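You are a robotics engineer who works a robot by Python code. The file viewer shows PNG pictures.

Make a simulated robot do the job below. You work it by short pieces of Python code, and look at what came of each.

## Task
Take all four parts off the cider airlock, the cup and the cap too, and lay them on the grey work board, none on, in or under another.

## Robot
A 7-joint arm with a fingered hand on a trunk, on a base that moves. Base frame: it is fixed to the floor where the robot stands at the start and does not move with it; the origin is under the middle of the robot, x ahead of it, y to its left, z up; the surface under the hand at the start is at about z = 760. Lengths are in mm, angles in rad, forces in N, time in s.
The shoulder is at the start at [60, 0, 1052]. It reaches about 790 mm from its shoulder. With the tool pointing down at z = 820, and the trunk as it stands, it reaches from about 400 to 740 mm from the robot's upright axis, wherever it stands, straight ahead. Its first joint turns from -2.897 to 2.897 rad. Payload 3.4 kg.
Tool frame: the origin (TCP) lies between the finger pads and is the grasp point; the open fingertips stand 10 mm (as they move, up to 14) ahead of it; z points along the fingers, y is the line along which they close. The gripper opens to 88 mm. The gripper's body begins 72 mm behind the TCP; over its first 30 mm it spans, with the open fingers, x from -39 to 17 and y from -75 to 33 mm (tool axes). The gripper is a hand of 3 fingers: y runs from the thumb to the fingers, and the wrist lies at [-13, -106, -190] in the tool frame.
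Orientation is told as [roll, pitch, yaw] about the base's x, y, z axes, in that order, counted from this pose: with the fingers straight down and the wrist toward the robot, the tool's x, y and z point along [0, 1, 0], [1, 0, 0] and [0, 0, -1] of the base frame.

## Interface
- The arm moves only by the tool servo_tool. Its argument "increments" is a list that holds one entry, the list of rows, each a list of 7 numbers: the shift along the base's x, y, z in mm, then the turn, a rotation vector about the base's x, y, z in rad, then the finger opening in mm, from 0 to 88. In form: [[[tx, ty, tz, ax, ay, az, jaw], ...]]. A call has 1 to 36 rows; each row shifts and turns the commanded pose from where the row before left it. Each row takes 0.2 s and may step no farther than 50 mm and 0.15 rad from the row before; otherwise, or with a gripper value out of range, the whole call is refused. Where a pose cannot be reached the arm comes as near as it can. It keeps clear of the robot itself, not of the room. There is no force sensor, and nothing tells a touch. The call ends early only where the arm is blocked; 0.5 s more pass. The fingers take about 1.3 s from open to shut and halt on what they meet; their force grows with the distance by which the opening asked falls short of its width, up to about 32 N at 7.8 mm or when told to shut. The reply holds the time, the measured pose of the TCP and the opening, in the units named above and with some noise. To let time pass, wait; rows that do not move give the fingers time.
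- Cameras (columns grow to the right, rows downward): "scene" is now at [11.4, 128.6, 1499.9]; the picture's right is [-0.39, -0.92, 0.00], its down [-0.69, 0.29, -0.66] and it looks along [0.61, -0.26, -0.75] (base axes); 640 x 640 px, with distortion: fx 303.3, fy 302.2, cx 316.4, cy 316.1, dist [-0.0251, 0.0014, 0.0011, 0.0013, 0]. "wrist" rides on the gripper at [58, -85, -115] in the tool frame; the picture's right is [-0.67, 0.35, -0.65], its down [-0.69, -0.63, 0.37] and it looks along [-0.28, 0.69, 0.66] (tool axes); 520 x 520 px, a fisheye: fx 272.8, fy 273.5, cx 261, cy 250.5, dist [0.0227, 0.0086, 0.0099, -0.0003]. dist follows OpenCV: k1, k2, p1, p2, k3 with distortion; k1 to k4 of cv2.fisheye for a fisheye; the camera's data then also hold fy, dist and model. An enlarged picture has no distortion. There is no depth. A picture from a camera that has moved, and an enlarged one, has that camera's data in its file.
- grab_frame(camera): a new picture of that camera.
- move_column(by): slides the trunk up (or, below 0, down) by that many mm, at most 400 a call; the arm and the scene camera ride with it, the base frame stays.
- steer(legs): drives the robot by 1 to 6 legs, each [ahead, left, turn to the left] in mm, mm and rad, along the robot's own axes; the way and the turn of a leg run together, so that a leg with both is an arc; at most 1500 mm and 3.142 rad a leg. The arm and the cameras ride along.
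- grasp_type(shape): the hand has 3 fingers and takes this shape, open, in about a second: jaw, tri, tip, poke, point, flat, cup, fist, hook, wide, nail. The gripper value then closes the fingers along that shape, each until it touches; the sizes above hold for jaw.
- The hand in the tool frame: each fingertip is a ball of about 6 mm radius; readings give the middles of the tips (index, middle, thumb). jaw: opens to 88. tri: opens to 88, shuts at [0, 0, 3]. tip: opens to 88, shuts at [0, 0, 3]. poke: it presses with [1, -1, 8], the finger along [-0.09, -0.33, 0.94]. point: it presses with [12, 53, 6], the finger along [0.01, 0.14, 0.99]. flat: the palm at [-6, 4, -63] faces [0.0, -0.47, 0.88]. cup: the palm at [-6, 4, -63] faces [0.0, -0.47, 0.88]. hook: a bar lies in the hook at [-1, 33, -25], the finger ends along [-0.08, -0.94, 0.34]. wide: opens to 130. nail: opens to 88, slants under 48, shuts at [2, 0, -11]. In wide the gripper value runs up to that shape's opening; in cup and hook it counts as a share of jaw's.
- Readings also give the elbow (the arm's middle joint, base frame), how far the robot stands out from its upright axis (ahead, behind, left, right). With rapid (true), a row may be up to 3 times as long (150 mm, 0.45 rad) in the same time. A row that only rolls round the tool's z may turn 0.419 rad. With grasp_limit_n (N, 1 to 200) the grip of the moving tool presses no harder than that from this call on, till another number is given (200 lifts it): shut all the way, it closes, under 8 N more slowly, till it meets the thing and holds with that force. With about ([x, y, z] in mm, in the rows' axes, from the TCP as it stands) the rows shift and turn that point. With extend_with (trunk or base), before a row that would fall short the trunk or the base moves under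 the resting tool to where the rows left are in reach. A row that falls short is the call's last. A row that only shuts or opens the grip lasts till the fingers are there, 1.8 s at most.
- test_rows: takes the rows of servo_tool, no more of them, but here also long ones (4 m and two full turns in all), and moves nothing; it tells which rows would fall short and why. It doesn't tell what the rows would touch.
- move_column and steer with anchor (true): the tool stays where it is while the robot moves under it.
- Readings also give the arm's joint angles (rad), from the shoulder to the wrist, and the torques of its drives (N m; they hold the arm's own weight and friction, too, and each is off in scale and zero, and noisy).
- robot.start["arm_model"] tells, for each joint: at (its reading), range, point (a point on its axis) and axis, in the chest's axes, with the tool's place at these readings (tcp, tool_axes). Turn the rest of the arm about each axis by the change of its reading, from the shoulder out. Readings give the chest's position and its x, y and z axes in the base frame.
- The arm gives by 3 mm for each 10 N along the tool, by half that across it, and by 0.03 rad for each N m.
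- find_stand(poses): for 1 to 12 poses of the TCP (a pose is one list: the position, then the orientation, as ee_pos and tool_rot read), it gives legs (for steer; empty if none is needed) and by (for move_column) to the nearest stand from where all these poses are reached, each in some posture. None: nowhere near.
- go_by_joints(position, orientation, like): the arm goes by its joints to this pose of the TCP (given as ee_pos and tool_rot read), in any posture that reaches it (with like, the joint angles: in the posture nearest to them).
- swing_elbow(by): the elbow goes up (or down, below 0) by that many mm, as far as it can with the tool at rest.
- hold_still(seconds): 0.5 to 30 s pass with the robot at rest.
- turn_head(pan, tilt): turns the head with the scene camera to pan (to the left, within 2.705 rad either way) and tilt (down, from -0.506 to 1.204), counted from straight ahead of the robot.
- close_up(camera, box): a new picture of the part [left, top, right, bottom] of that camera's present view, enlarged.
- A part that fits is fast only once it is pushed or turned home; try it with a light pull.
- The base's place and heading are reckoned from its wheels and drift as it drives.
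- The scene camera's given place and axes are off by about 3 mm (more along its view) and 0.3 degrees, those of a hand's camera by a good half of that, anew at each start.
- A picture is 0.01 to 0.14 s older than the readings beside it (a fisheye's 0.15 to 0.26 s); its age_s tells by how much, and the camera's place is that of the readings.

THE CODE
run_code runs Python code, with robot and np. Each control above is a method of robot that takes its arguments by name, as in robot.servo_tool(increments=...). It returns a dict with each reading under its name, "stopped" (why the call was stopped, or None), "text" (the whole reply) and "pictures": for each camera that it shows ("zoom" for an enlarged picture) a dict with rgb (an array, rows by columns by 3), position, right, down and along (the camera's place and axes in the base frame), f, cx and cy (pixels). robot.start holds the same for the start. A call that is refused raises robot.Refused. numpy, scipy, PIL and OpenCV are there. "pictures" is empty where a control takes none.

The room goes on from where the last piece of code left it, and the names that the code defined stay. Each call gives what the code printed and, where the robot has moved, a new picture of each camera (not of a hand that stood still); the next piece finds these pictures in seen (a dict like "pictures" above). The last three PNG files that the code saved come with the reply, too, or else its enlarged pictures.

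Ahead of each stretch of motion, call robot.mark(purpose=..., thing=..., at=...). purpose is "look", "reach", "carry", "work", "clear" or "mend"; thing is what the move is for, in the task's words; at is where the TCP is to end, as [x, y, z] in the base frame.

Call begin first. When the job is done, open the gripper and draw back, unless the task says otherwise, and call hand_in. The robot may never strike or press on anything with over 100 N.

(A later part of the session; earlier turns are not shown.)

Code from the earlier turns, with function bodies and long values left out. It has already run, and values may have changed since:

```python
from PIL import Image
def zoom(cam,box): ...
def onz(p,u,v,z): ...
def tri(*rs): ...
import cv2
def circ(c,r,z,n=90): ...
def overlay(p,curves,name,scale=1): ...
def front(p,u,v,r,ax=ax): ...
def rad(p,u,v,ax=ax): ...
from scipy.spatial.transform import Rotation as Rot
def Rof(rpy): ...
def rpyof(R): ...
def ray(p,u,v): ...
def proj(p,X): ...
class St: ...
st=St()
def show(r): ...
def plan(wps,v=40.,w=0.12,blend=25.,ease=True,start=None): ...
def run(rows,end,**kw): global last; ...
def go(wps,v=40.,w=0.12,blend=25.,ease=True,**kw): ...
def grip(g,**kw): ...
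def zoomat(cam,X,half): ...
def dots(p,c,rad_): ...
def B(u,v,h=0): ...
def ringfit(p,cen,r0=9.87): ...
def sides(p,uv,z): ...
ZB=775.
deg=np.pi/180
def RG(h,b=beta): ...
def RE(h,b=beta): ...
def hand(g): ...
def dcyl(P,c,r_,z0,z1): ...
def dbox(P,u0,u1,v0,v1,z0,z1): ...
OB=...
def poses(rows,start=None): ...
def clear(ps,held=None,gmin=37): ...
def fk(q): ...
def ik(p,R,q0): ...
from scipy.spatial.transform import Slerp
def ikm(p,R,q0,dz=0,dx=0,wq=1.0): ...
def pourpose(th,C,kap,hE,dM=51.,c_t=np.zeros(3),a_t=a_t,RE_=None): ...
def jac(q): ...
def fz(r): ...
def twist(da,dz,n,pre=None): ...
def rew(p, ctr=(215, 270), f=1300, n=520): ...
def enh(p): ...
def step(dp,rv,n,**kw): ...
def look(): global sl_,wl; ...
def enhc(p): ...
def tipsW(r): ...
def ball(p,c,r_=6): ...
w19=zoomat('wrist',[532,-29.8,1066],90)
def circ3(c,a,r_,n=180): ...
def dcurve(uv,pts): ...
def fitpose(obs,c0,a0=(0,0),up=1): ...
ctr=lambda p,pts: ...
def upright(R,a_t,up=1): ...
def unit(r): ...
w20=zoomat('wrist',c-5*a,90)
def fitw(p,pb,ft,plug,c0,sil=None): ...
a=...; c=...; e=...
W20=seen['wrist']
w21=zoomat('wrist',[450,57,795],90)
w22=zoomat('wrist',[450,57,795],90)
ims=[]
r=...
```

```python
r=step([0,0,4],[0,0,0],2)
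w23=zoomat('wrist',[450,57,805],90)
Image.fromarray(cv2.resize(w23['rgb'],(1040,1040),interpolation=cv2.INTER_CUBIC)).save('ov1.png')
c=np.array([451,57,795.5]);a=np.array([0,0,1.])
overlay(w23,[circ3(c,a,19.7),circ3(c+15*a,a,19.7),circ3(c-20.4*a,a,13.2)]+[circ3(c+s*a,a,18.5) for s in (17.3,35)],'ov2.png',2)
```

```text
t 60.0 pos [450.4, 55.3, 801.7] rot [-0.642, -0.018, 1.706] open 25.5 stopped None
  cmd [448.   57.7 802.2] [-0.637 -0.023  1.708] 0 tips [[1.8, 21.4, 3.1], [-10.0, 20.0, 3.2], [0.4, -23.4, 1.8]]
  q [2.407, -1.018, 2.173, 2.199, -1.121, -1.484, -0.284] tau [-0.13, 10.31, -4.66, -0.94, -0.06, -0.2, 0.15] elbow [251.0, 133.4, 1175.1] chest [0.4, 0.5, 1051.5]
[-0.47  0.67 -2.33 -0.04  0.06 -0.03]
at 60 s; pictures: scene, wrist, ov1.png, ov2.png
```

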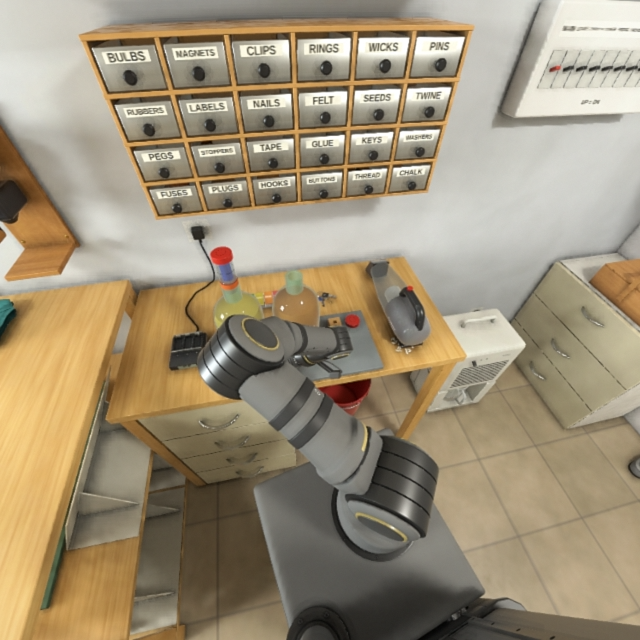

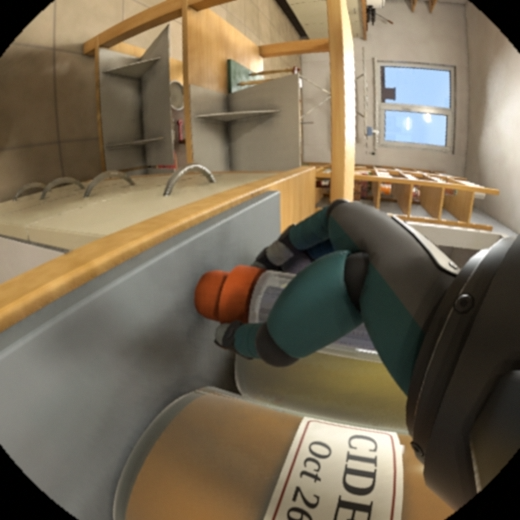

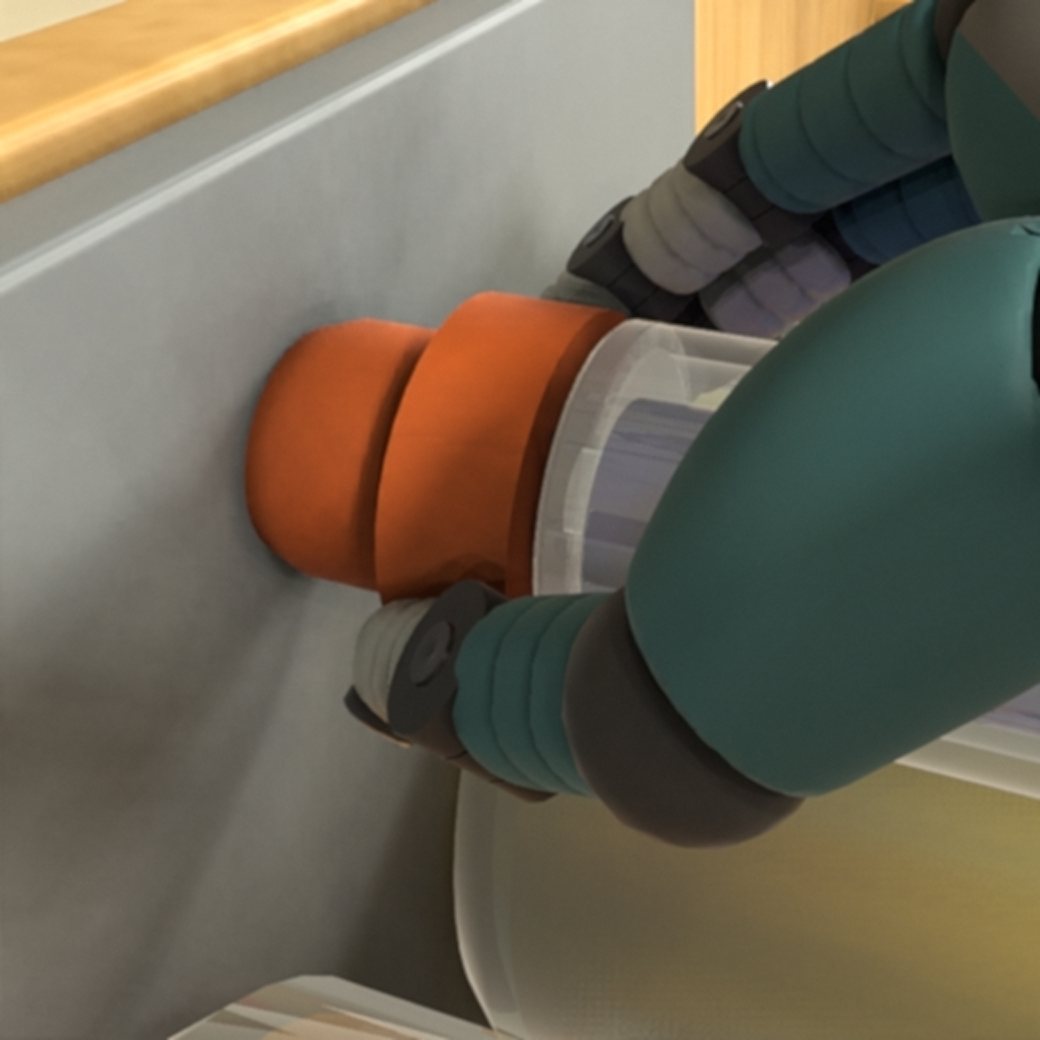

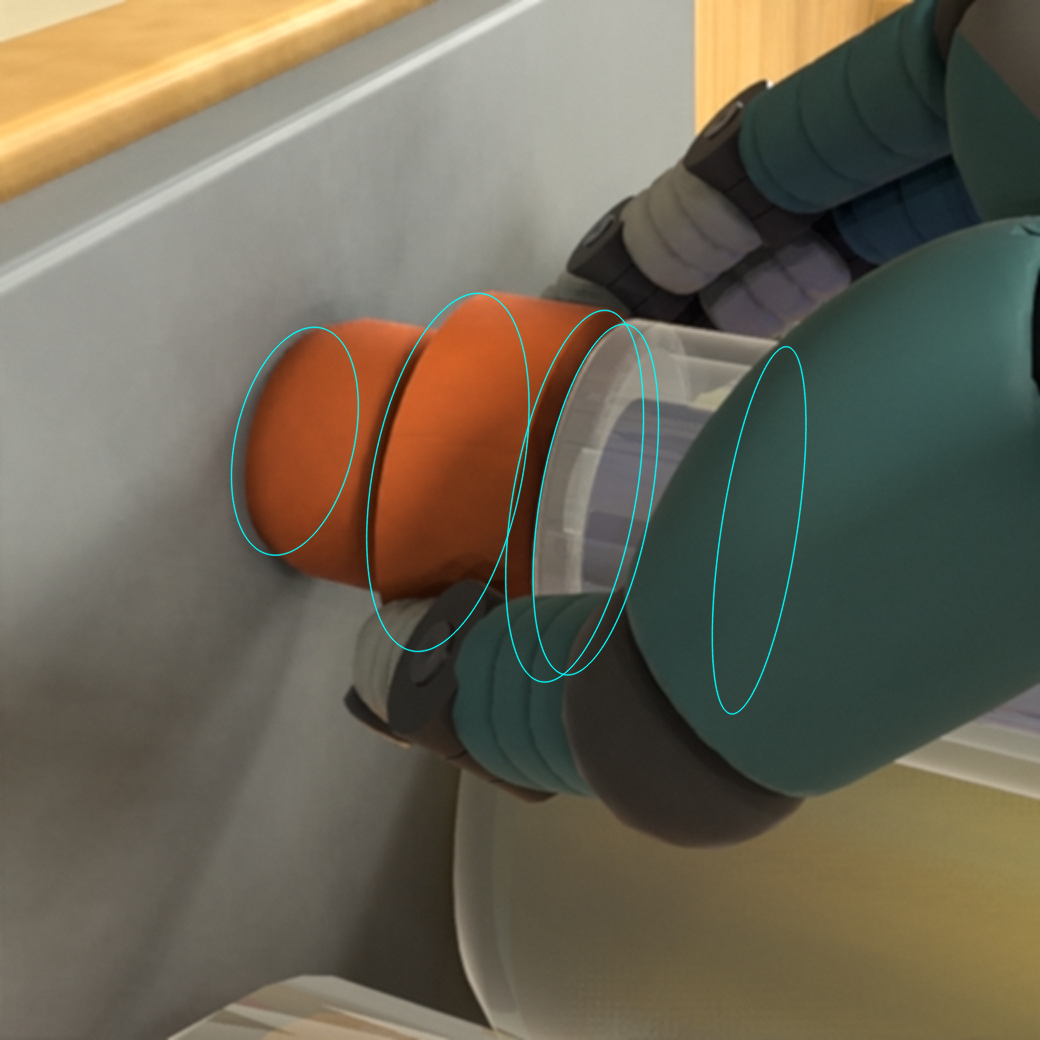

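```python
UB=np.array([451.,56.])
OB['unit']=lambda P:np.minimum(dcyl(P,UB,19.7,775,812),dcyl(P,UB,18.5,812,883))
OB['cap']=lambda P:dcyl(P,np.array([531.5,-210]),22,775,791)
q=np.array(last['joint angles'])
for h,b,zz in [(0,10,60),(0,5,60),(0,0,60),(-10,5,60),(-20,5,60),(-10,0,62),(0,-10,62),(-35,8,60)]:
    Rr=RG(h*deg,b*deg); Pr=np.r_[UB,ZB+zz]
    rows,end=plan([(Pr,Rr,60)],v=12,w=0.13,start=(st.p,st.R,60))
    qq=q
    for p,R,g in poses(rows)[1::2]: qq,e,m=ikm(p,R,qq)
    c=clear(poses(rows,(st.p+[2,-1,0],st.R,60)))
    print(h,b,qq.round(2),round(e,1),round(m,2),{k:v for k,v in c.items() if v[0]<30})
    print('   ',robot.test_rows(increments=[rows+[[0,0,45,0,0,0,60]]])['text'].split('\n')[0])
```

```text
0 10 [ 2.43 -1.28  2.57  2.28 -0.03 -2.01 -1.13] 45.0 0.0 {'cider': (19.2, 7.0, 10), 'board': (16.4, 0.0, 0), 'table': (8.9, 10.5, 19), 'unit': (-1.1, 0.0, 15)}
    would fall short: row 9, 10 (row 9: joint 3, 6 at its end (1 is at the shoulder); short by 3.0 mm and 0.122 rad; another posture of the arm reaches the last pose; with extend_with the robot looks for a place from which the rows are in reach)
0 5 [ 2.52 -1.21  2.57  2.32 -0.22 -2.01 -1.17] 29.9 0.0 {'cider': (19.2, 6.0, 10), 'board': (16.5, 0.0, 0), 'table': (15.4, 9.5, 19), 'unit': (-1.1, 0.0, 15)}
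    would fall short: row 8, 9 (row 8: joint 3, 6 at its end (1 is at the shoulder); short by 1.0 mm and 0.052 rad; another posture of the arm reaches the last pose; with extend_with the robot looks for a place from which the rows are in reach)
0 0 [ 2.56 -1.19  2.57  2.35 -0.3  -2.01 -1.16] 13.9 0.0 {'cider': (19.2, 5.5, 10), 'board': (16.5, 0.0, 0), 'table': (22.8, 9.5, 19), 'unit': (-1.2, 0.0, 15)}
    every row is in reach
-10 5 [ 2.17 -1.47  2.53  2.34  0.43 -1.98 -0.81] 0.1 0.0 {'cider': (20.0, 0.0, 10), 'board': (16.3, 0.0, 0), 'table': (28.3, 0.0, 0), 'unit': (-1.3, 0.0, 15)}
    every row is in reach
-20 5 [ 2.   -1.43  2.57  2.37  0.67 -1.75 -0.8 ] 0.0 0.0 {'cider': (20.1, 0.0, 10), 'perry': (25.2, 10.5, 0), 'board': (16.2, 0.0, 0), 'table': (28.2, 0.0, 0), 'unit': (-1.3, 0.0, 15)}
    every row is in reach
-10 0 [ 2.17 -1.39  2.5   2.4   0.32 -1.93 -0.79] 0.0 0.07 {'cider': (20.0, 0.0, 10), 'board': (16.4, 0.0, 0), 'table': (28.4, 0.0, 0), 'unit': (-1.2, 0.0, 15)}
    every row is in reach
0 -10 [ 2.44 -1.18  2.45  2.41 -0.31 -1.94 -0.96] 0.0 0.06 {'cider': (19.3, 4.5, 10), 'board': (16.8, 0.0, 0), 'table': (28.8, 0.0, 0), 'unit': (-1.1, 0.0, 15)}
    every row is in reach
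-35 8 [ 1.75 -1.45  2.57  2.3   1.06 -1.38 -0.92] 0.0 0.0 {'cider': (20.2, 0.0, 10), 'perry': (19.2, 11.5, 0), 'board': (16.1, 0.0, 0), 'table': (28.1, 0.0, 0), 'unit': (-1.4, 0.0, 15)}
    would fall short: row 11 (row 11: the arm would meet the robot's body; short by 1.0 mm and 0.052 rad; another posture of the arm reaches the last pose; with extend_with the robot looks for a place from which the rows are in reach)
at 60 s; pictures: scene, wrist
```

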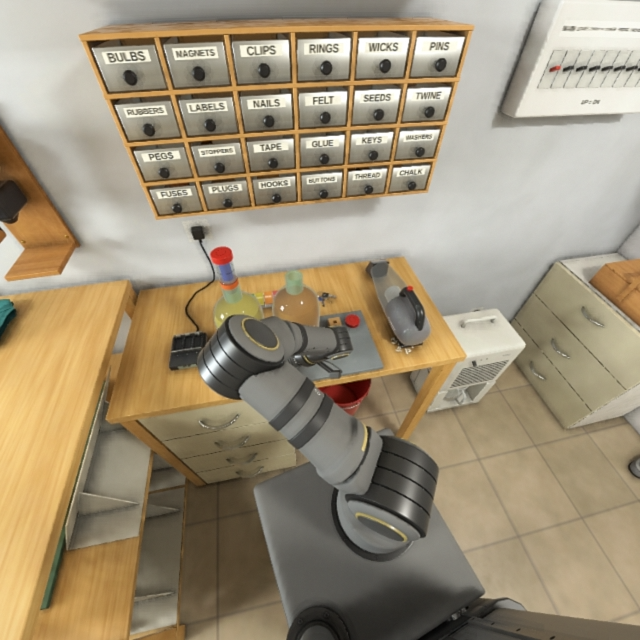

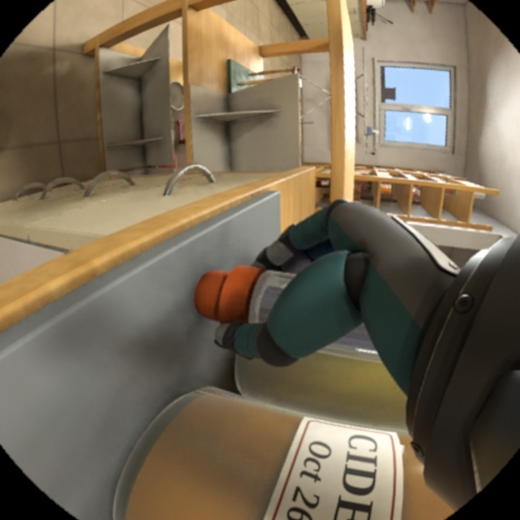

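```python
hR=-15*deg; bR=6*deg
Rr=RG(hR,bR); Pr=np.r_[UB,829.]
aR=np.array([-np.cos(bR),0,np.sin(bR)])
def longrows(ps,start=None,g=0):
    p,R=(st.p,st.R) if start is None else start; rows=[]
    for P,RR in ps:
        rows.append([*map(float,P-p),*map(float,Rot.from_matrix(RR@R.T).as_rotvec()),g]);p,R=P,RR
    return rows
C=B(135,58);kap=25*deg;hE=65*deg
pp=lambda th:pourpose(th*deg,C,kap,hE,53.,a_t=aR,RE_=RE(hE,bR))
for nm,via in {
 'low':[(Pr+[-10,-20,90],RG(0,bR))],
 'mid':[(np.array([445,45,960.]),RG(5*deg,-10*deg)),(np.array([440,-60,960.]),RG(20*deg,-10*deg))],
 'high':[(np.array([450,50,1000.]),RG(10*deg,-15*deg)),(np.array([470,20,1075.]),RG(15*deg,-20*deg)),(np.array([470,-110,1075.]),RG(20*deg,-20*deg)),(np.array([430,-110,950.]),RG(20*deg,-15*deg))],
 }.items():
    ps=[(Pr,Rr),(Pr+[0,0,48],Rr)]+via+[pp(t) for t in (60,90,120,150,180)]
    print(nm,robot.test_rows(increments=[longrows(ps)])['text'].split('\n')[0])
```

```text
low would fall short: row 3, 4, 5, 6, 7, 8 (row 3: joint 2, 6 at its end (1 is at the shoulder); short by 21.0 mm and 0.122 rad; another posture of the arm reaches the last pose; with extend_with the robot looks for a place from which the rows are in reach)
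mid would fall short: row 3, 4, 5, 6, 7, 8, 9 (row 3: joint 4 at its end (1 is at the shoulder); short by 56.0 mm and 0.297 rad; another posture of the arm reaches the last pose; with extend_with the robot looks for a place from which the rows are in reach)
high would fall short: row 3, 4, 5, 6, 7, 8, 9, 10, 11 (row 3: joint 4 at its end (1 is at the shoulder); short by 93.0 mm and 0.419 rad; another posture of the arm reaches the last pose; with extend_with the robot looks for a place from which the rows are in reach)
at 60 s; pictures: scene, wrist
```

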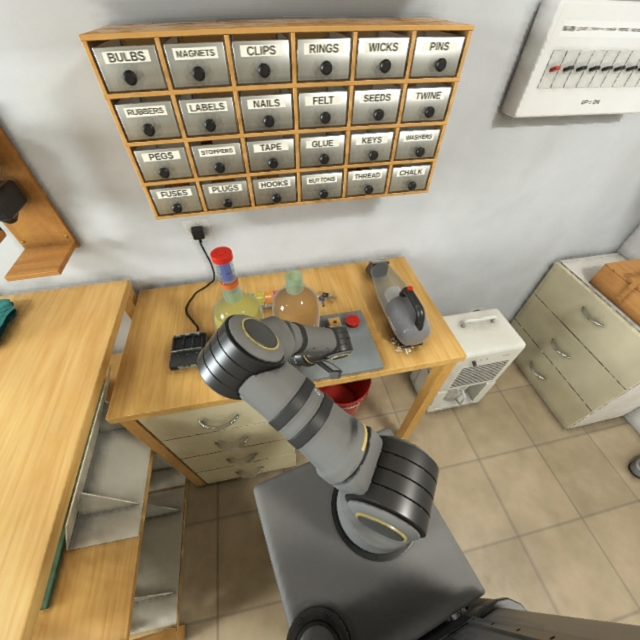

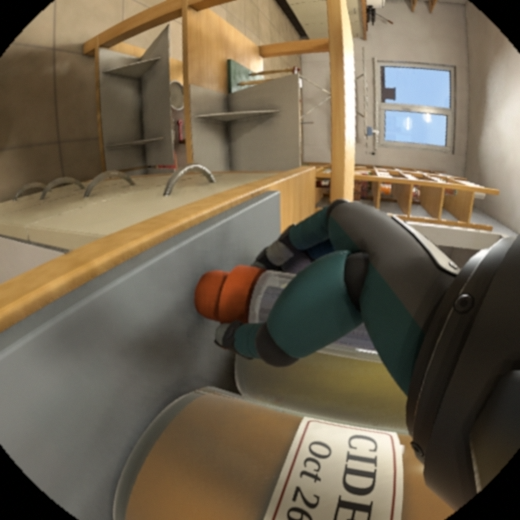

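```python
zt=st.R[:,2]
pback=st.p-22*zt+[-22,-3,0]
rows,end=plan([(pback,None,62)],v=16,start=(st.p,st.R,62))
print(robot.test_rows(increments=[rows])['text'].split('\n')[0],clear(poses(rows,(st.p+[2,-1,0],st.R,62))))
robot.mark(purpose='clear',thing='bung of the cider airlock',at=[float(x) for x in pback.round()])
r=run([[0,0,0,0,0,0,42.],[0,0,0,0,0,0,62.]],(st.p,st.R,62))
w24=zoomat('wrist',[450,57,815],100)
Image.fromarray(cv2.resize(w24['rgb'],(900,900),interpolation=cv2.INTER_CUBIC)).save('ov1.png')
```

```text
every row is in reach {'cider': (21.0, 0.0, 10), 'perry': (40.3, 0.0, 5), 'block': (148.2, 0.0, 16), 'board': (16.9, 0.0, 0), 'table': (28.9, 0.0, 0), 'vac': (174.3, 0.0, 18), 'cab': (355.4, 0.0, 18), 'unit': (-0.7, 0.0, 15), 'cap': (204.1, 0.0, 16)}
t 61.8 pos [450.4, 56.8, 802.4] rot [-0.638, -0.019, 1.708] open 61.3 stopped None
  cmd [448.   57.7 802.2] [-0.637 -0.023  1.708] 62 tips [[4.9, 35.3, 3.3], [-8.9, 37.5, 2.9], [-0.3, -36.5, 3.4]]
  q [2.41, -1.019, 2.176, 2.197, -1.121, -1.484, -0.284] tau [0.04, 10.85, -5.55, -0.98, 0.31, -0.42, 0.04] elbow [248.5, 132.9, 1174.4] chest [-0.8, 0.3, 1052.9]
at 62 s; pictures: scene, wrist, ov1.png
```

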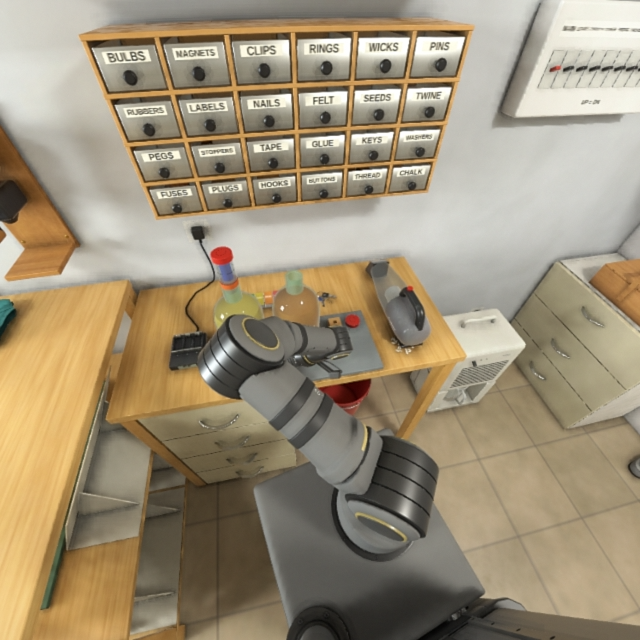

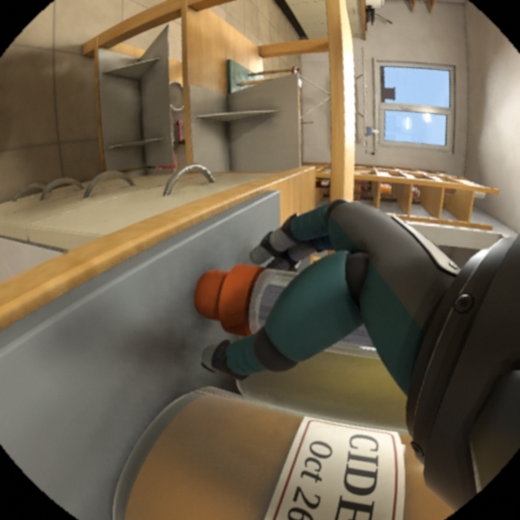

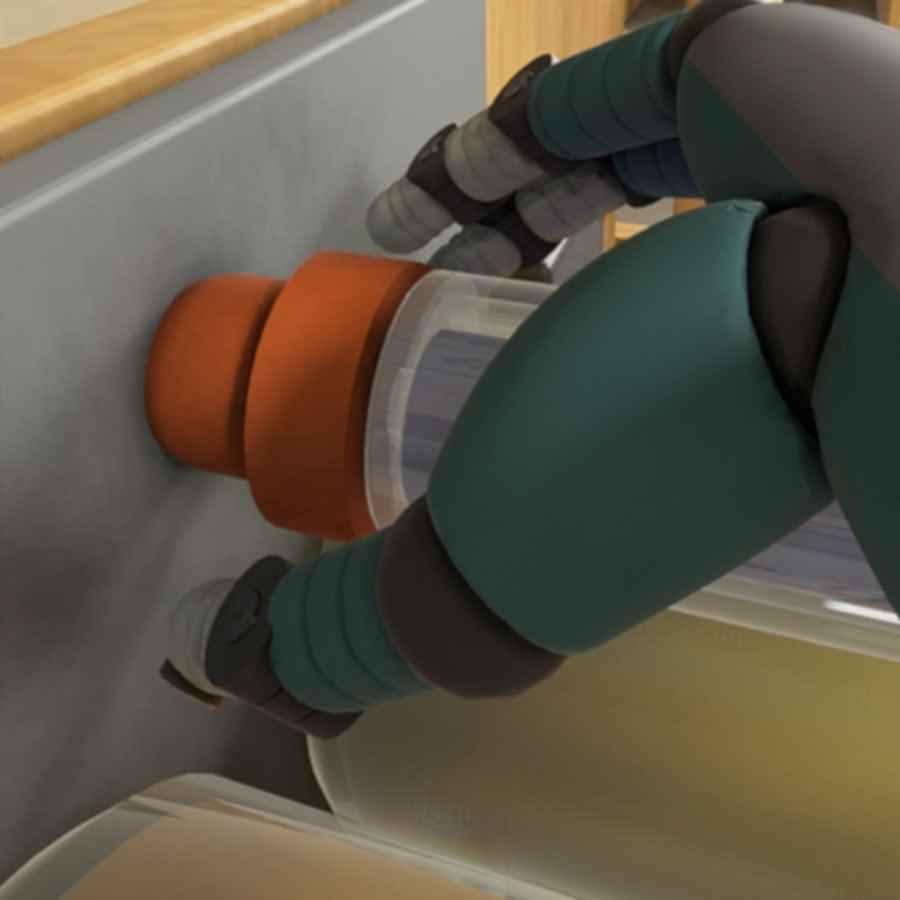

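```python
qn=np.array(last['joint angles'])
qb,_,_=ikm(pback,st.R,qn)
print('backed',qb.round(2))
for dx,dz in [(0,60),(-80,0),(-130,0),(-160,0)]:
  for h,b,back,up in [(0,6,60,0),(0,-20,60,50),(10,-40,50,60)]:
    Rr=RG(h*deg,b*deg); P=np.r_[UB,829.+up]-back*np.array([np.cos(h*deg),np.sin(h*deg),0])
    best=None
    for seed in ([0.5,0.7,0.1,2.2,-1.0,-1.2,-1.5],[0.3,0.5,-0.1,2.2,-0.7,-1.2,-1.5],[1.0,1.0,0.6,2.2,-1.4,-1.0,-1.5]):
        qe,e,m=ikm(P,Rr,np.array(seed),dz,dx)
        tr=[fk(qb+(qe-qb)*t) for t in np.linspace(0,1,25)]
        T=np.array([t[0]+[dx,0,dz] for t in tr]); d=T[-1]-T[0]
        tt=np.clip((T-T[0])@d/(d@d),0,1); dev=np.linalg.norm(T-T[0]-tt[:,None]*d,axis=1).max()
        c=clear([(t[0]+[dx,0,dz],t[1],62) for t in tr])
        print(dx,dz,h,b,qe.round(2),round(e,1),round(m,2),'dev',round(dev),{k:v[0] for k,v in c.items() if v[0]<40})
```

```text
backed [ 2.34 -0.94  2.1   2.36 -1.17 -1.52 -0.34]
0 60 0 6 [ 0.63  1.46  0.14  2.19 -1.28 -1.67 -2.16] 0.0 0.33 dev 387 {'cider': -13.6, 'perry': 34.8, 'board': 38.8, 'unit': 2.3}
0 60 0 6 [ 0.59  1.45  0.12  2.19 -1.25 -1.71 -2.15] 0.0 0.3 dev 389 {'cider': -14.0, 'perry': 34.8, 'board': 38.8, 'unit': 3.2}
0 60 0 6 [ 1.06  1.56  0.32  2.19 -1.54 -1.3  -2.22] 0.0 0.38 dev 364 {'cider': -8.9, 'perry': 31.8, 'board': 39.5, 'unit': -3.0}
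0 60 0 -20 [ 0.53  0.85  0.16  2.57 -1.02 -1.33 -1.66] 5.6 0.0 dev 304 {'cider': 14.3, 'perry': 32.1, 'unit': 22.9}
0 60 0 -20 [ 0.31  0.84 -0.    2.57 -0.95 -1.45 -1.58] 5.7 0.0 dev 318 {'cider': 19.3, 'perry': 33.8, 'unit': 22.9}
0 60 0 -20 [ 1.05  1.    0.51  2.57 -1.15 -0.98 -1.86] 5.6 0.0 dev 278 {'cider': 9.0, 'perry': 30.1, 'unit': 17.1}
0 60 10 -40 [ 0.41  0.51  0.06  2.48 -1.4  -0.97 -0.93] 0.0 0.09 dev 254 {'cider': 17.8, 'perry': 31.9, 'unit': 22.0}
0 60 10 -40 [ 0.2   0.51 -0.13  2.48 -1.36 -1.06 -0.91] 0.0 0.09 dev 270 {'cider': 21.5, 'perry': 35.2, 'unit': 22.9}
0 60 10 -40 [ 0.96  0.61  0.58  2.48 -1.53 -0.7  -0.97] 0.0 0.09 dev 212 {'cider': 11.2, 'perry': 29.5, 'unit': 20.6}
-80 0 0 6 [ 0.47  1.15  0.18  2.2  -1.04 -1.61 -1.89] 0.0 0.36 dev 377 {'cider': 21.0, 'unit': 17.4}
-80 0 0 6 [ 0.36  1.13  0.1   2.2  -0.98 -1.68 -1.85] 0.0 0.32 dev 384 {'cider': 22.3, 'unit': 19.3}
-80 0 0 6 [ 0.97  1.32  0.53  2.2  -1.32 -1.21 -2.06] 0.0 0.36 dev 346 {'cider': 23.9, 'unit': 10.1}
-80 0 0 -20 [ 0.44  0.55  0.22  2.46 -0.95 -1.12 -1.3 ] 0.0 0.11 dev 242 {}
-80 0 0 -20 [ 0.23  0.54  0.02  2.46 -0.92 -1.2  -1.24] 0.0 0.11 dev 257 {'unit': 39.1}
-80 0 0 -20 [ 0.99  0.72  0.72  2.46 -1.02 -0.85 -1.51] 0.0 0.11 dev 209 {'unit': 33.0}
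-80 0 10 -40 [ 0.32  0.41  0.06  2.23 -1.56 -0.91 -0.51] 0.0 0.34 dev 215 {'unit': 32.1}
-80 0 10 -40 [ 0.11  0.42 -0.15  2.23 -1.51 -0.98 -0.51] 0.0 0.34 dev 234 {'unit': 32.1}
-80 0 10 -40 [ 0.81  0.49  0.58  2.23 -1.71 -0.72 -0.49] 0.0 0.34 dev 170 {'unit': 32.1}
-130 0 0 6 [ 0.43  1.15  0.21  2.05 -0.99 -1.52 -1.77] 0.0 0.49 dev 401 {'cider': 29.1, 'unit': 18.6}
-130 0 0 6 [ 0.23  1.13  0.04  2.05 -0.86 -1.65 -1.68] 0.0 0.36 dev 414 {'cider': 30.9, 'unit': 22.0}
-130 0 0 6 [ 0.89  1.33  0.58  2.05 -1.27 -1.15 -1.95] 0.0 0.52 dev 372 {'cider': 31.6, 'unit': 11.9}
-130 0 0 -20 [ 0.41  0.62  0.23  2.27 -0.97 -1.03 -1.22] 0.0 0.29 dev 269 {}
-130 0 0 -20 [ 0.2   0.6   0.03  2.27 -0.93 -1.11 -1.15] 0.0 0.29 dev 283 {}
-130 0 0 -20 [ 0.91  0.8   0.73  2.27 -1.04 -0.76 -1.43] 0.0 0.29 dev 238 {'unit': 37.7}
-130 0 10 -40 [ 0.24  0.53  0.02  2.02 -1.59 -0.91 -0.39] 0.0 0.55 dev 255 {'unit': 32.1}
-130 0 10 -40 [ 0.05  0.54 -0.19  2.02 -1.53 -0.99 -0.39] 0.0 0.55 dev 272 {'unit': 32.1}
-130 0 10 -40 [ 0.67  0.59  0.5   2.02 -1.78 -0.7  -0.36] 0.0 0.55 dev 213 {'unit': 32.1}
-160 0 0 6 [ 0.4   1.16  0.22  1.94 -0.97 -1.46 -1.71] 0.0 0.54 dev 418 {'cider': 34.9, 'unit': 19.1}
-160 0 0 6 [ 0.21  1.14  0.04  1.94 -0.84 -1.58 -1.62] 0.0 0.42 dev 430 {'cider': 34.9, 'unit': 22.1}
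-160 0 0 6 [ 0.84  1.35  0.6   1.94 -1.26 -1.11 -1.89] 0.0 0.63 dev 392 {'cider': 38.3, 'unit': 13.0}
-160 0 0 -20 [ 0.39  0.67  0.24  2.15 -0.98 -0.98 -1.16] 0.0 0.41 dev 289 {}
-160 0 0 -20 [ 0.19  0.65  0.04  2.15 -0.94 -1.06 -1.09] 0.0 0.41 dev 302 {}
-160 0 0 -20 [ 0.86  0.85  0.73  2.15 -1.07 -0.7  -1.38] 0.0 0.41 dev 259 {}
-160 0 10 -40 [ 0.19  0.61 -0.02  1.88 -1.61 -0.91 -0.32] 0.0 0.68 dev 282 {'unit': 32.1}
-160 0 10 -40 [ 0.01  0.62 -0.22  1.88 -1.53 -1.   -0.32] 0.0 0.68 dev 298 {'unit': 32.1}
-160 0 10 -40 [ 0.58  0.65  0.43  1.88 -1.82 -0.71 -0.28] 0.0 0.68 dev 243 {'unit': 32.1}
at 62 s; pictures: none, as the robot has not moved
```

```python
def tobase(p,R,b):
    Rz=Rot.from_rotvec([0,0,-b[2]]).as_matrix(); return Rz@(p-[b[0],b[1],0]),Rz@R
def chain(ps,b,q,verbose=False,sub=2):
    worst=(9,None);emax=0;pp0=None
    for i,(p,R) in enumerate(ps):
        seq=[(p,R)] if pp0 is None else [(pp0[0]+(p-pp0[0])*t,Slerp([0,1],Rot.from_matrix([pp0[1],R]))(t).as_matrix()) for t in np.arange(1,sub+1)/sub]
        for P,RR in seq:
            q,e,m=ikm(*tobase(P,RR,b),q,wq=0.6); emax=max(emax,e)
            if m<worst[0]: worst=(round(m,2),i)
        if verbose: print(i,p.round(),q.round(2),round(e,1),round(m,2))
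        pp0=(p,R)
    return round(emax,1),worst
def seqfor(hR,bR,C,kap,hE):
    aR=np.array([-np.cos(bR),0,np.sin(bR)]);Rr=RG(hR,bR);Pr=np.r_[UB,829.]
    pp=lambda th:pourpose(th*deg,C,kap,hE,53.,a_t=aR,RE_=RE(hE,bR))
    d=np.array([np.cos(hR),np.sin(hR),0])
    return [(pback,st.R),(Pr-45*d,Rr),(Pr,Rr),(Pr+[0,0,48],Rr)]+[pp(t) for t in (60,90,120,150,180)]+[(pp(180)[0]+[0,0,45],RE(hE,bR)),(B(55,45,53),RE(hE-30*deg,bR))]
import time
t0=time.time()
for b in [(-130,0,0),(-130,0,-0.5),(-130,0,-0.8),(-100,-60,-0.5),(-160,-60,-0.7),(-100,-150,-0.3)]:
    for hR,kap,hE in [(-15,25,65),(-15,10,50)]:
        print(b,hR,kap,hE,chain(seqfor(hR*deg,8*deg,B(135,58) if kap>20 else B(115,55),kap*deg,hE*deg),b,qb),round(time.time()-t0))
```

```text
(-130, 0, 0) -15 25 65 (np.float64(33.1), (np.float64(0.0), 7)) 2
(-130, 0, 0) -15 10 50 (np.float64(8.0), (np.float64(0.0), 8)) 4
(-130, 0, -0.5) -15 25 65 (np.float64(0.0), (np.float64(0.04), 2)) 5
(-130, 0, -0.5) -15 10 50 (np.float64(0.0), (np.float64(0.04), 2)) 7
(-130, 0, -0.8) -15 25 65 (np.float64(0.0), (np.float64(0.04), 2)) 9
(-130, 0, -0.8) -15 10 50 (np.float64(0.0), (np.float64(0.04), 2)) 11
(-100, -60, -0.5) -15 25 65 (np.float64(0.0), (np.float64(0.05), 2)) 13
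(-100, -60, -0.5) -15 10 50 (np.float64(0.0), (np.float64(0.05), 2)) 15
(-160, -60, -0.7) -15 25 65 (np.float64(0.0), (np.float64(0.01), 2)) 17
(-160, -60, -0.7) -15 10 50 (np.float64(0.0), (np.float64(0.01), 2)) 18
(-100, -150, -0.3) -15 25 65 (np.float64(0.0), (np.float64(0.04), 2)) 21
(-100, -150, -0.3) -15 10 50 (np.float64(0.0), (np.float64(0.04), 2)) 23
at 62 s; pictures: none, as the robot has not moved
```

```python
def tobase(p,R,b):
    Rz=Rot.from_rotvec([0,0,-b[2]]).as_matrix(); return Rz@(p-[b[0],b[1],b[3]]),Rz@R
for b in [(-150,0,0,-150),(-150,0,0,-250),(-190,0,0,-200),(-150,0,-0.5,-100),(-150,0,-0.5,-200),(-190,0,-0.3,-150)]:
    q=qb
    for t in (0.25,0.5,0.75,1): q,_,_=ikm(*tobase(pback,st.R,np.array(b)*t),q,wq=0.6)
    for hR,kap,hE in [(-10,25,65),(-10,10,50)]:
        print(b,q.round(2),hR,kap,hE,chain(seqfor(hR*deg,8*deg,B(135,58) if kap>20 else B(115,55),kap*deg,hE*deg),b,q))
```

```text
(-150, 0, 0, -150) [ 2.42 -0.86  1.91  1.71 -1.41 -1.51  0.3 ] -10 25 65 (np.float64(0.1), (np.float64(0.0), 8))
(-150, 0, 0, -150) [ 2.42 -0.86  1.91  1.71 -1.41 -1.51  0.3 ] -10 10 50 (np.float64(0.0), (np.float64(0.12), 8))
(-150, 0, 0, -250) [ 2.38 -0.75  1.75  1.55 -1.52 -1.61  0.53] -10 25 65 (np.float64(0.0), (np.float64(0.02), 9))
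(-150, 0, 0, -250) [ 2.38 -0.75  1.75  1.55 -1.52 -1.61  0.53] -10 10 50 (np.float64(0.0), (np.float64(0.19), 8))
(-190, 0, 0, -200) [ 2.52 -0.92  1.87  1.43 -1.39 -1.58  0.5 ] -10 25 65 (np.float64(0.6), (np.float64(0.0), 8))
(-190, 0, 0, -200) [ 2.52 -0.92  1.87  1.43 -1.39 -1.58  0.5 ] -10 10 50 (np.float64(0.0), (np.float64(0.11), 8))
(-150, 0, -0.5, -100) [ 1.96 -0.87  2.11  1.72 -1.39 -1.35  0.23] -10 25 65 (np.float64(0.0), (np.float64(0.29), 2))
(-150, 0, -0.5, -100) [ 1.96 -0.87  2.11  1.72 -1.39 -1.35  0.23] -10 10 50 (np.float64(0.0), (np.float64(0.29), 2))
(-150, 0, -0.5, -200) [ 1.86 -0.74  1.91  1.63 -1.52 -1.44  0.45] -10 25 65 (np.float64(0.0), (np.float64(0.28), 1))
(-150, 0, -0.5, -200) [ 1.86 -0.74  1.91  1.63 -1.52 -1.44  0.45] -10 10 50 (np.float64(0.0), (np.float64(0.28), 1))
(-190, 0, -0.3, -150) [ 2.23 -0.91  2.03  1.49 -1.4  -1.44  0.41] -10 25 65 (np.float64(0.0), (np.float64(0.23), 8))
(-190, 0, -0.3, -150) [ 2.23 -0.91  2.03  1.49 -1.4  -1.44  0.41] -10 10 50 (np.float64(0.0), (np.float64(0.33), 8))
at 62 s; pictures: none, as the robot has not moved
```

```python
def frombase(p,R,b):
    Rz=Rot.from_rotvec([0,0,b[2]]).as_matrix(); return Rz@p+[b[0],b[1],b[3]],Rz@R
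for b in [(-150,0,0,-150),(-150,0,0,-230),(-120,0,0,-200)]:
  for ride in (0,1):
    p0=pback+ride*np.array([b[0],0,0])
    q=qb
    for t in (0.25,0.5,0.75,1): q,e0,m0=ikm(*tobase(pback+ride*t*np.array([b[0],0,0]),st.R,np.array(b)*t),q,wq=0.6)
    h,bb=-5*deg,8*deg
    Rr=RG(h,bb);P=np.r_[UB,835.]-70*np.array([np.cos(h),np.sin(h),0])
    for seed in ([0.5,0.5,0.3,2.2,-1.0,-1.2,-1.5],[1.3,0.9,1.0,2.2,-1.6,-1.0,-1.3]):
        qe,e,m=ikm(*tobase(P,Rr,b),np.array(seed))
        tr=[frombase(*fk(q+(qe-q)*t)[:2],b) for t in np.linspace(0,1,25)]
        T=np.array([t[0] for t in tr]); d=T[-1]-T[0]
        tt=np.clip((T-T[0])@d/(d@d),0,1); dev=np.linalg.norm(T-T[0]-tt[:,None]*d,axis=1).max()
        c=clear([(t[0],t[1],62) for t in tr])
        print(b,ride,q.round(2),round(e0),'->',qe.round(2),round(e,1),round(m,2),'dev',round(dev),{k:v[0] for k,v in c.items() if v[0]<40})
```

```text
(-150, 0, 0, -150) 0 [ 2.42 -0.86  1.91  1.71 -1.41 -1.51  0.3 ] 0 -> [ 0.48  0.55  0.38  2.36 -0.75 -1.36 -1.62] 0.0 0.21 dev 288 {'board': 33.6, 'unit': 2.7}
(-150, 0, 0, -150) 0 [ 2.42 -0.86  1.91  1.71 -1.41 -1.51  0.3 ] 0 -> [ 1.08  0.88  0.96  2.36 -0.9  -1.03 -1.94] 0.0 0.21 dev 264 {'board': 33.6, 'unit': 3.7}
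(-150, 0, 0, -150) 1 [ 1.87 -0.73  1.42  2.36 -1.53 -1.58  0.06] 0 -> [ 0.48  0.55  0.38  2.36 -0.75 -1.36 -1.62] 0.0 0.21 dev 180 {}
(-150, 0, 0, -150) 1 [ 1.87 -0.73  1.42  2.36 -1.53 -1.58  0.06] 0 -> [ 1.08  0.88  0.96  2.36 -0.9  -1.03 -1.94] 0.0 0.21 dev 139 {}
(-150, 0, 0, -230) 0 [ 2.38 -0.77  1.78  1.59 -1.5  -1.58  0.48] 0 -> [ 0.48  0.21  0.39  2.4  -0.72 -1.21 -1.38] 0.0 0.16 dev 210 {'board': 33.6, 'unit': 4.7}
(-150, 0, 0, -230) 0 [ 2.38 -0.77  1.78  1.59 -1.5  -1.58  0.48] 0 -> [ 1.26  0.53  1.22  2.4  -0.8  -0.97 -1.66] 0.0 0.16 dev 172 {'board': 33.6, 'unit': 4.5}
(-150, 0, 0, -230) 1 [ 1.7  -0.7   1.14  2.23 -1.67 -1.66  0.28] 0 -> [ 0.48  0.21  0.39  2.4  -0.72 -1.21 -1.38] 0.0 0.16 dev 121 {}
(-150, 0, 0, -230) 1 [ 1.7  -0.7   1.14  2.23 -1.67 -1.66  0.28] 0 -> [ 1.26  0.53  1.22  2.4  -0.8  -0.97 -1.66] 0.0 0.16 dev 62 {}
(-120, 0, 0, -200) 0 [ 2.27 -0.74  1.74  1.79 -1.51 -1.55  0.35] 0 -> [ 0.49  0.26  0.38  2.51 -0.71 -1.33 -1.48] 0.0 0.05 dev 189 {'board': 33.6, 'unit': 4.1}
(-120, 0, 0, -200) 0 [ 2.27 -0.74  1.74  1.79 -1.51 -1.55  0.35] 0 -> [ 1.27  0.6   1.16  2.51 -0.82 -1.05 -1.79] 0.0 0.05 dev 154 {'board': 33.6, 'unit': 5.6}
(-120, 0, 0, -200) 1 [ 1.77 -0.74  1.23  2.29 -1.6  -1.66  0.2 ] 0 -> [ 0.49  0.26  0.38  2.51 -0.71 -1.33 -1.48] 0.0 0.05 dev 130 {}
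(-120, 0, 0, -200) 1 [ 1.77 -0.74  1.23  2.29 -1.6  -1.66  0.2 ] 0 -> [ 1.27  0.6   1.16  2.51 -0.82 -1.05 -1.79] 0.0 0.05 dev 72 {}
at 62 s; pictures: none, as the robot has not moved
```

```python
for b in [(-170,0,0,-180),(-190,0,0,-180)]:
    q=qb
    for t in (0.25,0.5,0.75,1): q,e0,m0=ikm(*tobase(pback+t*np.array([b[0],0,0]),st.R,np.array(b)*t),q,wq=0.6)
    h,bb=-5*deg,8*deg
    Rr=RG(h,bb);P=np.r_[UB,835.]-70*np.array([np.cos(h),np.sin(h),0])
    qe,e,m=ikm(*tobase(P,Rr,b),np.array([1.1,0.8,0.9,2.2,-1.0,-1.0,-1.7]))
    tr=[frombase(*fk(q+(qe-q)*t)[:2],b) for t in np.linspace(0,1,25)]
    T=np.array([t[0] for t in tr]); d=T[-1]-T[0]
    tt=np.clip((T-T[0])@d/(d@d),0,1); dev=np.linalg.norm(T-T[0]-tt[:,None]*d,axis=1).max()
    print(b,q.round(2),qe.round(2),'dev',dev,clear([(t[0],t[1],62) for t in tr]))
    print(chain(seqfor(h,bb,B(125,56),18*deg,58*deg)[1:],b,qe,True))
```

```text
(-170, 0, 0, -180) [ 1.81 -0.75  1.3   2.32 -1.57 -1.65  0.14] [ 1.04  0.74  0.98  2.31 -0.85 -1.01 -1.8 ] dev 126.50351946887866 {'cider': (87.1, 11.0, 10), 'perry': (102.6, 12.0, 0), 'block': (194.8, 11.5, 10), 'board': (57.6, 12.0, 0), 'table': (62.9, 12.0, 0), 'vac': (241.4, 7.5, 18), 'cab': (420.0, 9.0, 10), 'unit': (47.0, 11.0, 0), 'cap': (251.2, 11.5, 10)}
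0 [406.  60. 829.] [ 0.98  0.81  0.94  2.2  -0.87 -0.97 -1.79] 0.0 0.37
1 [451.  56. 829.] [ 0.89  0.89  0.91  2.   -0.92 -0.88 -1.73] 0.0 0.56
2 [451.  56. 877.] [ 0.96  0.76  1.    2.02 -0.89 -0.82 -1.64] 0.0 0.54
3 [417. -39. 847.] [ 1.37  0.85  1.28  2.21 -0.46 -0.71 -1.09] 0.0 0.36
4 [416. -37. 810.] [ 1.41  1.11  1.31  2.16 -0.44 -0.58 -0.84] 0.0 0.4
5 [421. -54. 825.] [ 1.5   1.29  1.43  2.07 -0.3  -0.32 -0.6 ] 0.0 0.5
6 [431. -84. 848.] [ 1.52  1.38  1.49  1.91 -0.08 -0.07 -0.37] 0.0 0.66
7 [ 444. -122.  852.] [ 1.5   1.45  1.47  1.71  0.14  0.15 -0.14] 0.0 0.61
8 [ 444. -122.  897.] [ 1.5   1.32  1.5   1.71  0.19  0.18 -0.05] 0.0 0.74
9 [ 415. -174.  828.] [ 1.66  1.54  1.46  2.08  0.01 -0.58 -0.05] 0.0 0.49
(np.float64(0.0), (np.float64(0.36), 3))
(-190, 0, 0, -180) [ 1.81 -0.75  1.3   2.32 -1.57 -1.65  0.14] [ 0.99  0.78  0.96  2.22 -0.86 -0.97 -1.79] dev 138.66265511160273 {'cider': (88.1, 11.5, 10), 'perry': (102.6, 12.0, 0), 'block': (195.3, 11.5, 10), 'board': (57.6, 12.0, 0), 'table': (62.9, 12.0, 0), 'vac': (246.2, 8.5, 18), 'cab': (421.7, 9.5, 10), 'unit': (47.8, 11.5, 0), 'cap': (251.7, 11.5, 10)}
0 [406.  60. 829.] [ 0.94  0.85  0.93  2.11 -0.89 -0.93 -1.77] 0.0 0.45
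1 [451.  56. 829.] [ 0.85  0.93  0.9   1.91 -0.94 -0.85 -1.71] 0.0 0.65
2 [451.  56. 877.] [ 0.9   0.81  0.98  1.93 -0.91 -0.78 -1.62] 0.0 0.64
3 [417. -39. 847.] [ 1.29  0.88  1.25  2.12 -0.46 -0.68 -1.1 ] 0.0 0.44
4 [416. -37. 810.] [ 1.35  1.13  1.3   2.08 -0.44 -0.55 -0.85] 0.0 0.49
5 [421. -54. 825.] [ 1.43  1.3   1.42  1.98 -0.29 -0.3  -0.61] 0.0 0.59
6 [431. -84. 848.] [ 1.45  1.39  1.48  1.82 -0.06 -0.05 -0.39] 0.0 0.67
7 [ 444. -122.  852.] [ 1.42  1.45  1.46  1.62  0.15  0.17 -0.14] 0.0 0.61
8 [ 444. -122.  897.] [ 1.42  1.31  1.47  1.61  0.2   0.19 -0.06] 0.0 0.74
9 [ 415. -174.  828.] [ 1.59  1.54  1.46  2.    0.02 -0.57 -0.05] 0.0 0.52
(np.float64(0.0), (np.float64(0.44), 3))
at 62 s; pictures: none, as the robot has not moved
```

```python
rows,end=plan([(pback,None,62)],v=16)
r=run(rows,end)
robot.mark(purpose='look',thing='floor behind the robot',at=[float(x) for x in pback.round()])
r=robot.turn_head(pan=2.6,tilt=1.05); show(r)
```

```text
t 63.2 pos [414.9, 52.2, 819.3] rot [-0.638, -0.019, 1.708] open 61.3 stopped None
  cmd [413.1  52.4 819.9] [-0.637 -0.023  1.708] 62 tips [[5.6, 37.3, 3.6], [-8.9, 37.5, 2.9], [-0.3, -38.6, 2.2]]
  q [2.346, -0.944, 2.101, 2.347, -1.168, -1.517, -0.34] tau [0.18, 9.93, -5.51, -0.75, 0.2, -0.48, 0.02] elbow [237.5, 137.0, 1191.6] chest [-0.9, 0.2, 1052.9]
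t 66.2 pos [415.0, 52.1, 819.2] rot [-0.638, -0.019, 1.708] open 61.3 stopped None
  cmd [413.1  52.4 819.9] [-0.637 -0.023  1.708] 62 tips [[5.6, 37.3, 3.6], [-8.9, 37.5, 2.9], [-0.3, -38.6, 2.2]]
  q [2.347, -0.944, 2.101, 2.347, -1.169, -1.517, -0.34] tau [0.14, 9.65, -5.28, -0.92, 0.28, -0.44, 0.05] elbow [237.5, 137.0, 1191.6] chest [-0.9, 0.3, 1052.9]
at 66 s; pictures: scene, wrist
```

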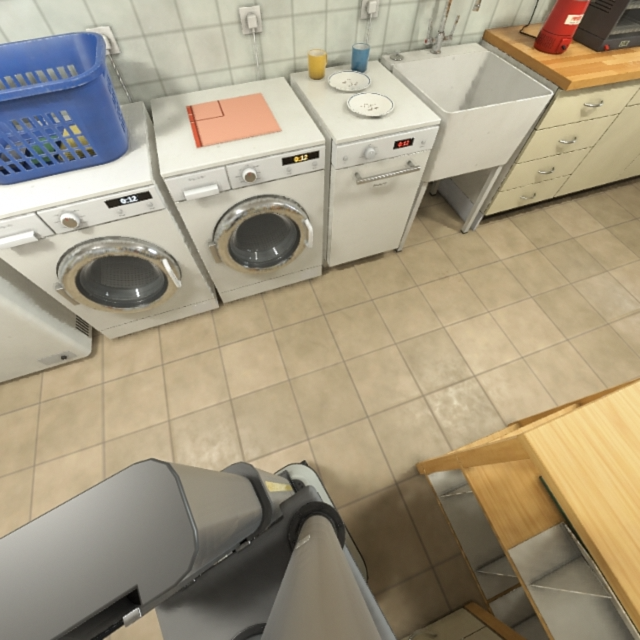

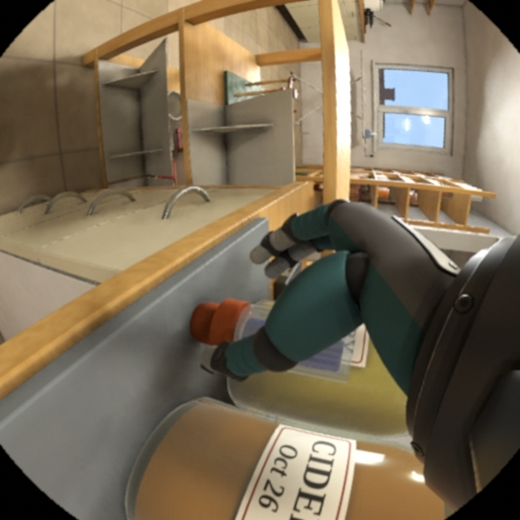

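```python
robot.mark(purpose='reach',thing='body of the cider airlock',at=[451,56,829])
r=robot.turn_head(pan=-0.25,tilt=0.72)
r=robot.steer(legs=[[-170,0,0]]); show(r); print(r['robot x, y, heading'])
r=robot.move_column(by=-180,anchor=True); show(r); print(r['robot x, y, heading'],r['stands out'])
last=r
```

```text
t 70.6 pos [245.7, 52.9, 819.7] rot [-0.638, -0.02, 1.707] open 61.3 stopped None
  cmd [413.1  52.4 819.9] [-0.637 -0.023  1.708] 62 tips [[5.6, 37.3, 3.6], [-8.9, 37.5, 2.9], [-0.3, -38.6, 2.2]]
  q [2.347, -0.944, 2.101, 2.346, -1.169, -1.517, -0.339] tau [-0.26, 10.28, -5.51, -0.78, 0.16, -0.51, 0.02] elbow [65.4, 137.5, 1190.8] chest [-170.6, 0.2, 1052.2]
[-165.8, 1.3, 0.004]
t 73.8 pos [245.5, 50.3, 820.3] rot [-0.639, -0.021, 1.707] open 61.3 stopped None
  cmd [413.1  52.4 819.9] [-0.637 -0.023  1.708] 62 tips [[5.6, 37.3, 3.6], [-8.9, 37.5, 2.9], [-0.3, -38.6, 2.2]]
  q [1.796, -0.663, 1.316, 2.307, -1.614, -1.564, 0.143] tau [0.09, 4.65, -4.92, -2.86, 0.5, -0.27, 0.04] elbow [-44.7, 142.8, 1079.4] chest [-169.9, 0.5, 872.0]
[-165.6, 1.2, 0.004] [434.0, 273.0, 272.0, 274.0]
at 74 s; pictures: scene, wrist
```

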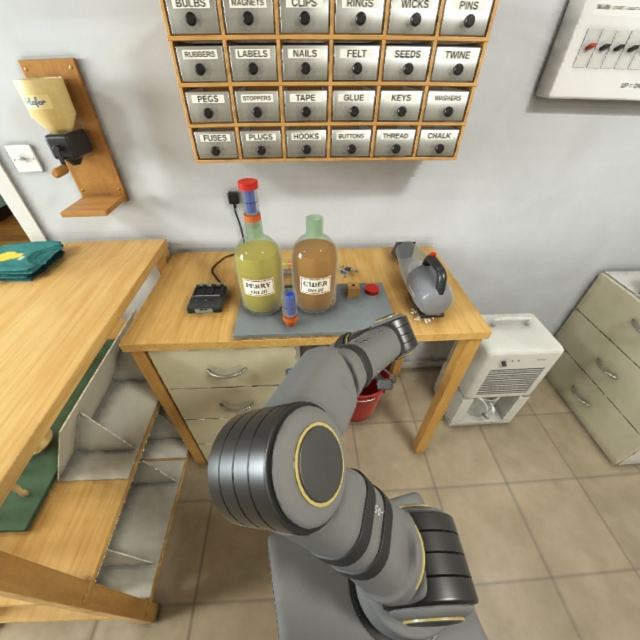

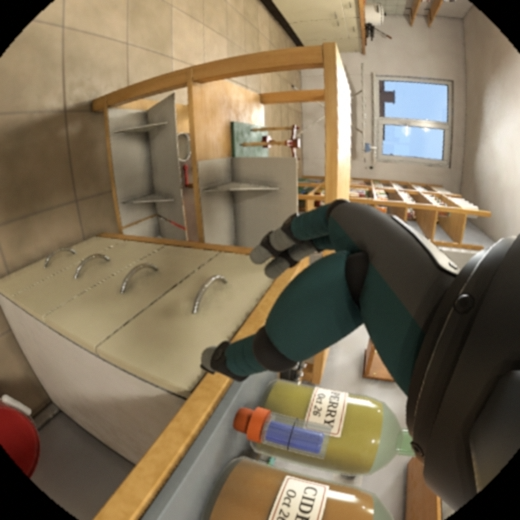

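```python
st.p=np.array(r['ee_pos']);st.R=Rof(r['tool_rot'])
s25=zoomat('scene',[451,56,830],32); w25=zoomat('wrist',[451,56,830],60)
Z=np.array([0,0,1.])
def unitcurves(U_,z0=775.5): return [circ3(np.r_[U_,z0+s],Z,r_) for s,r_ in [(0,13.2),(20.4,19.7),(35.4,19.7),(67,18.7),(107,18.5)]]
edge=[np.array([B(u,0) for u in np.linspace(0,438,40)])]
overlay(s25,unitcurves(UB)+edge,'ov1.png',1); overlay(w25,unitcurves(UB)+edge,'ov2.png',2)
b=(-169.9,0.5,0.002,-179.7)
q=np.array(r['joint angles'])
h,bb=-5*deg,8*deg
for back in (70,110):
  for seed in ([1.1,0.8,0.9,2.2,-1.0,-1.0,-1.7],[0.7,0.5,0.6,2.2,-0.8,-1.2,-1.6]):
    Rr=RG(h,bb);P=np.r_[UB,835.]-back*np.array([np.cos(h),np.sin(h),0])
    qe,e,m=ikm(*tobase(P,Rr,b),np.array(seed))
    tr=[frombase(*fk(q+(qe-q)*t)[:2],b) for t in np.linspace(0,1,25)]
    T=np.array([t[0] for t in tr]); d=T[-1]-T[0]
    tt=np.clip((T-T[0])@d/(d@d),0,1); dev=np.linalg.norm(T-T[0]-tt[:,None]*d,axis=1).max()
    print(back,qe.round(2),round(m,2),'dev',round(dev),{k:v[0] for k,v in clear([(t[0],t[1],62) for t in tr]).items() if v[0]<100})
```

```text
70 [ 1.04  0.74  0.98  2.31 -0.85 -1.01 -1.8 ] 0.26 dev 119 {'cider': 87.4, 'board': 57.6, 'table': 62.9, 'unit': 47.9}
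70 [ 0.69  0.52  0.61  2.31 -0.77 -1.2  -1.6 ] 0.26 dev 143 {'cider': 88.7, 'board': 57.6, 'table': 62.9, 'unit': 50.1}
110 [ 1.13  0.66  1.02  2.46 -0.83 -1.09 -1.83] 0.1 dev 97 {'board': 81.1, 'table': 80.3, 'unit': 83.5}
110 [ 0.72  0.43  0.62  2.46 -0.75 -1.28 -1.63] 0.1 dev 123 {'board': 81.1, 'table': 80.3, 'unit': 85.7}
at 74 s; pictures: ov1.png, ov2.png
```

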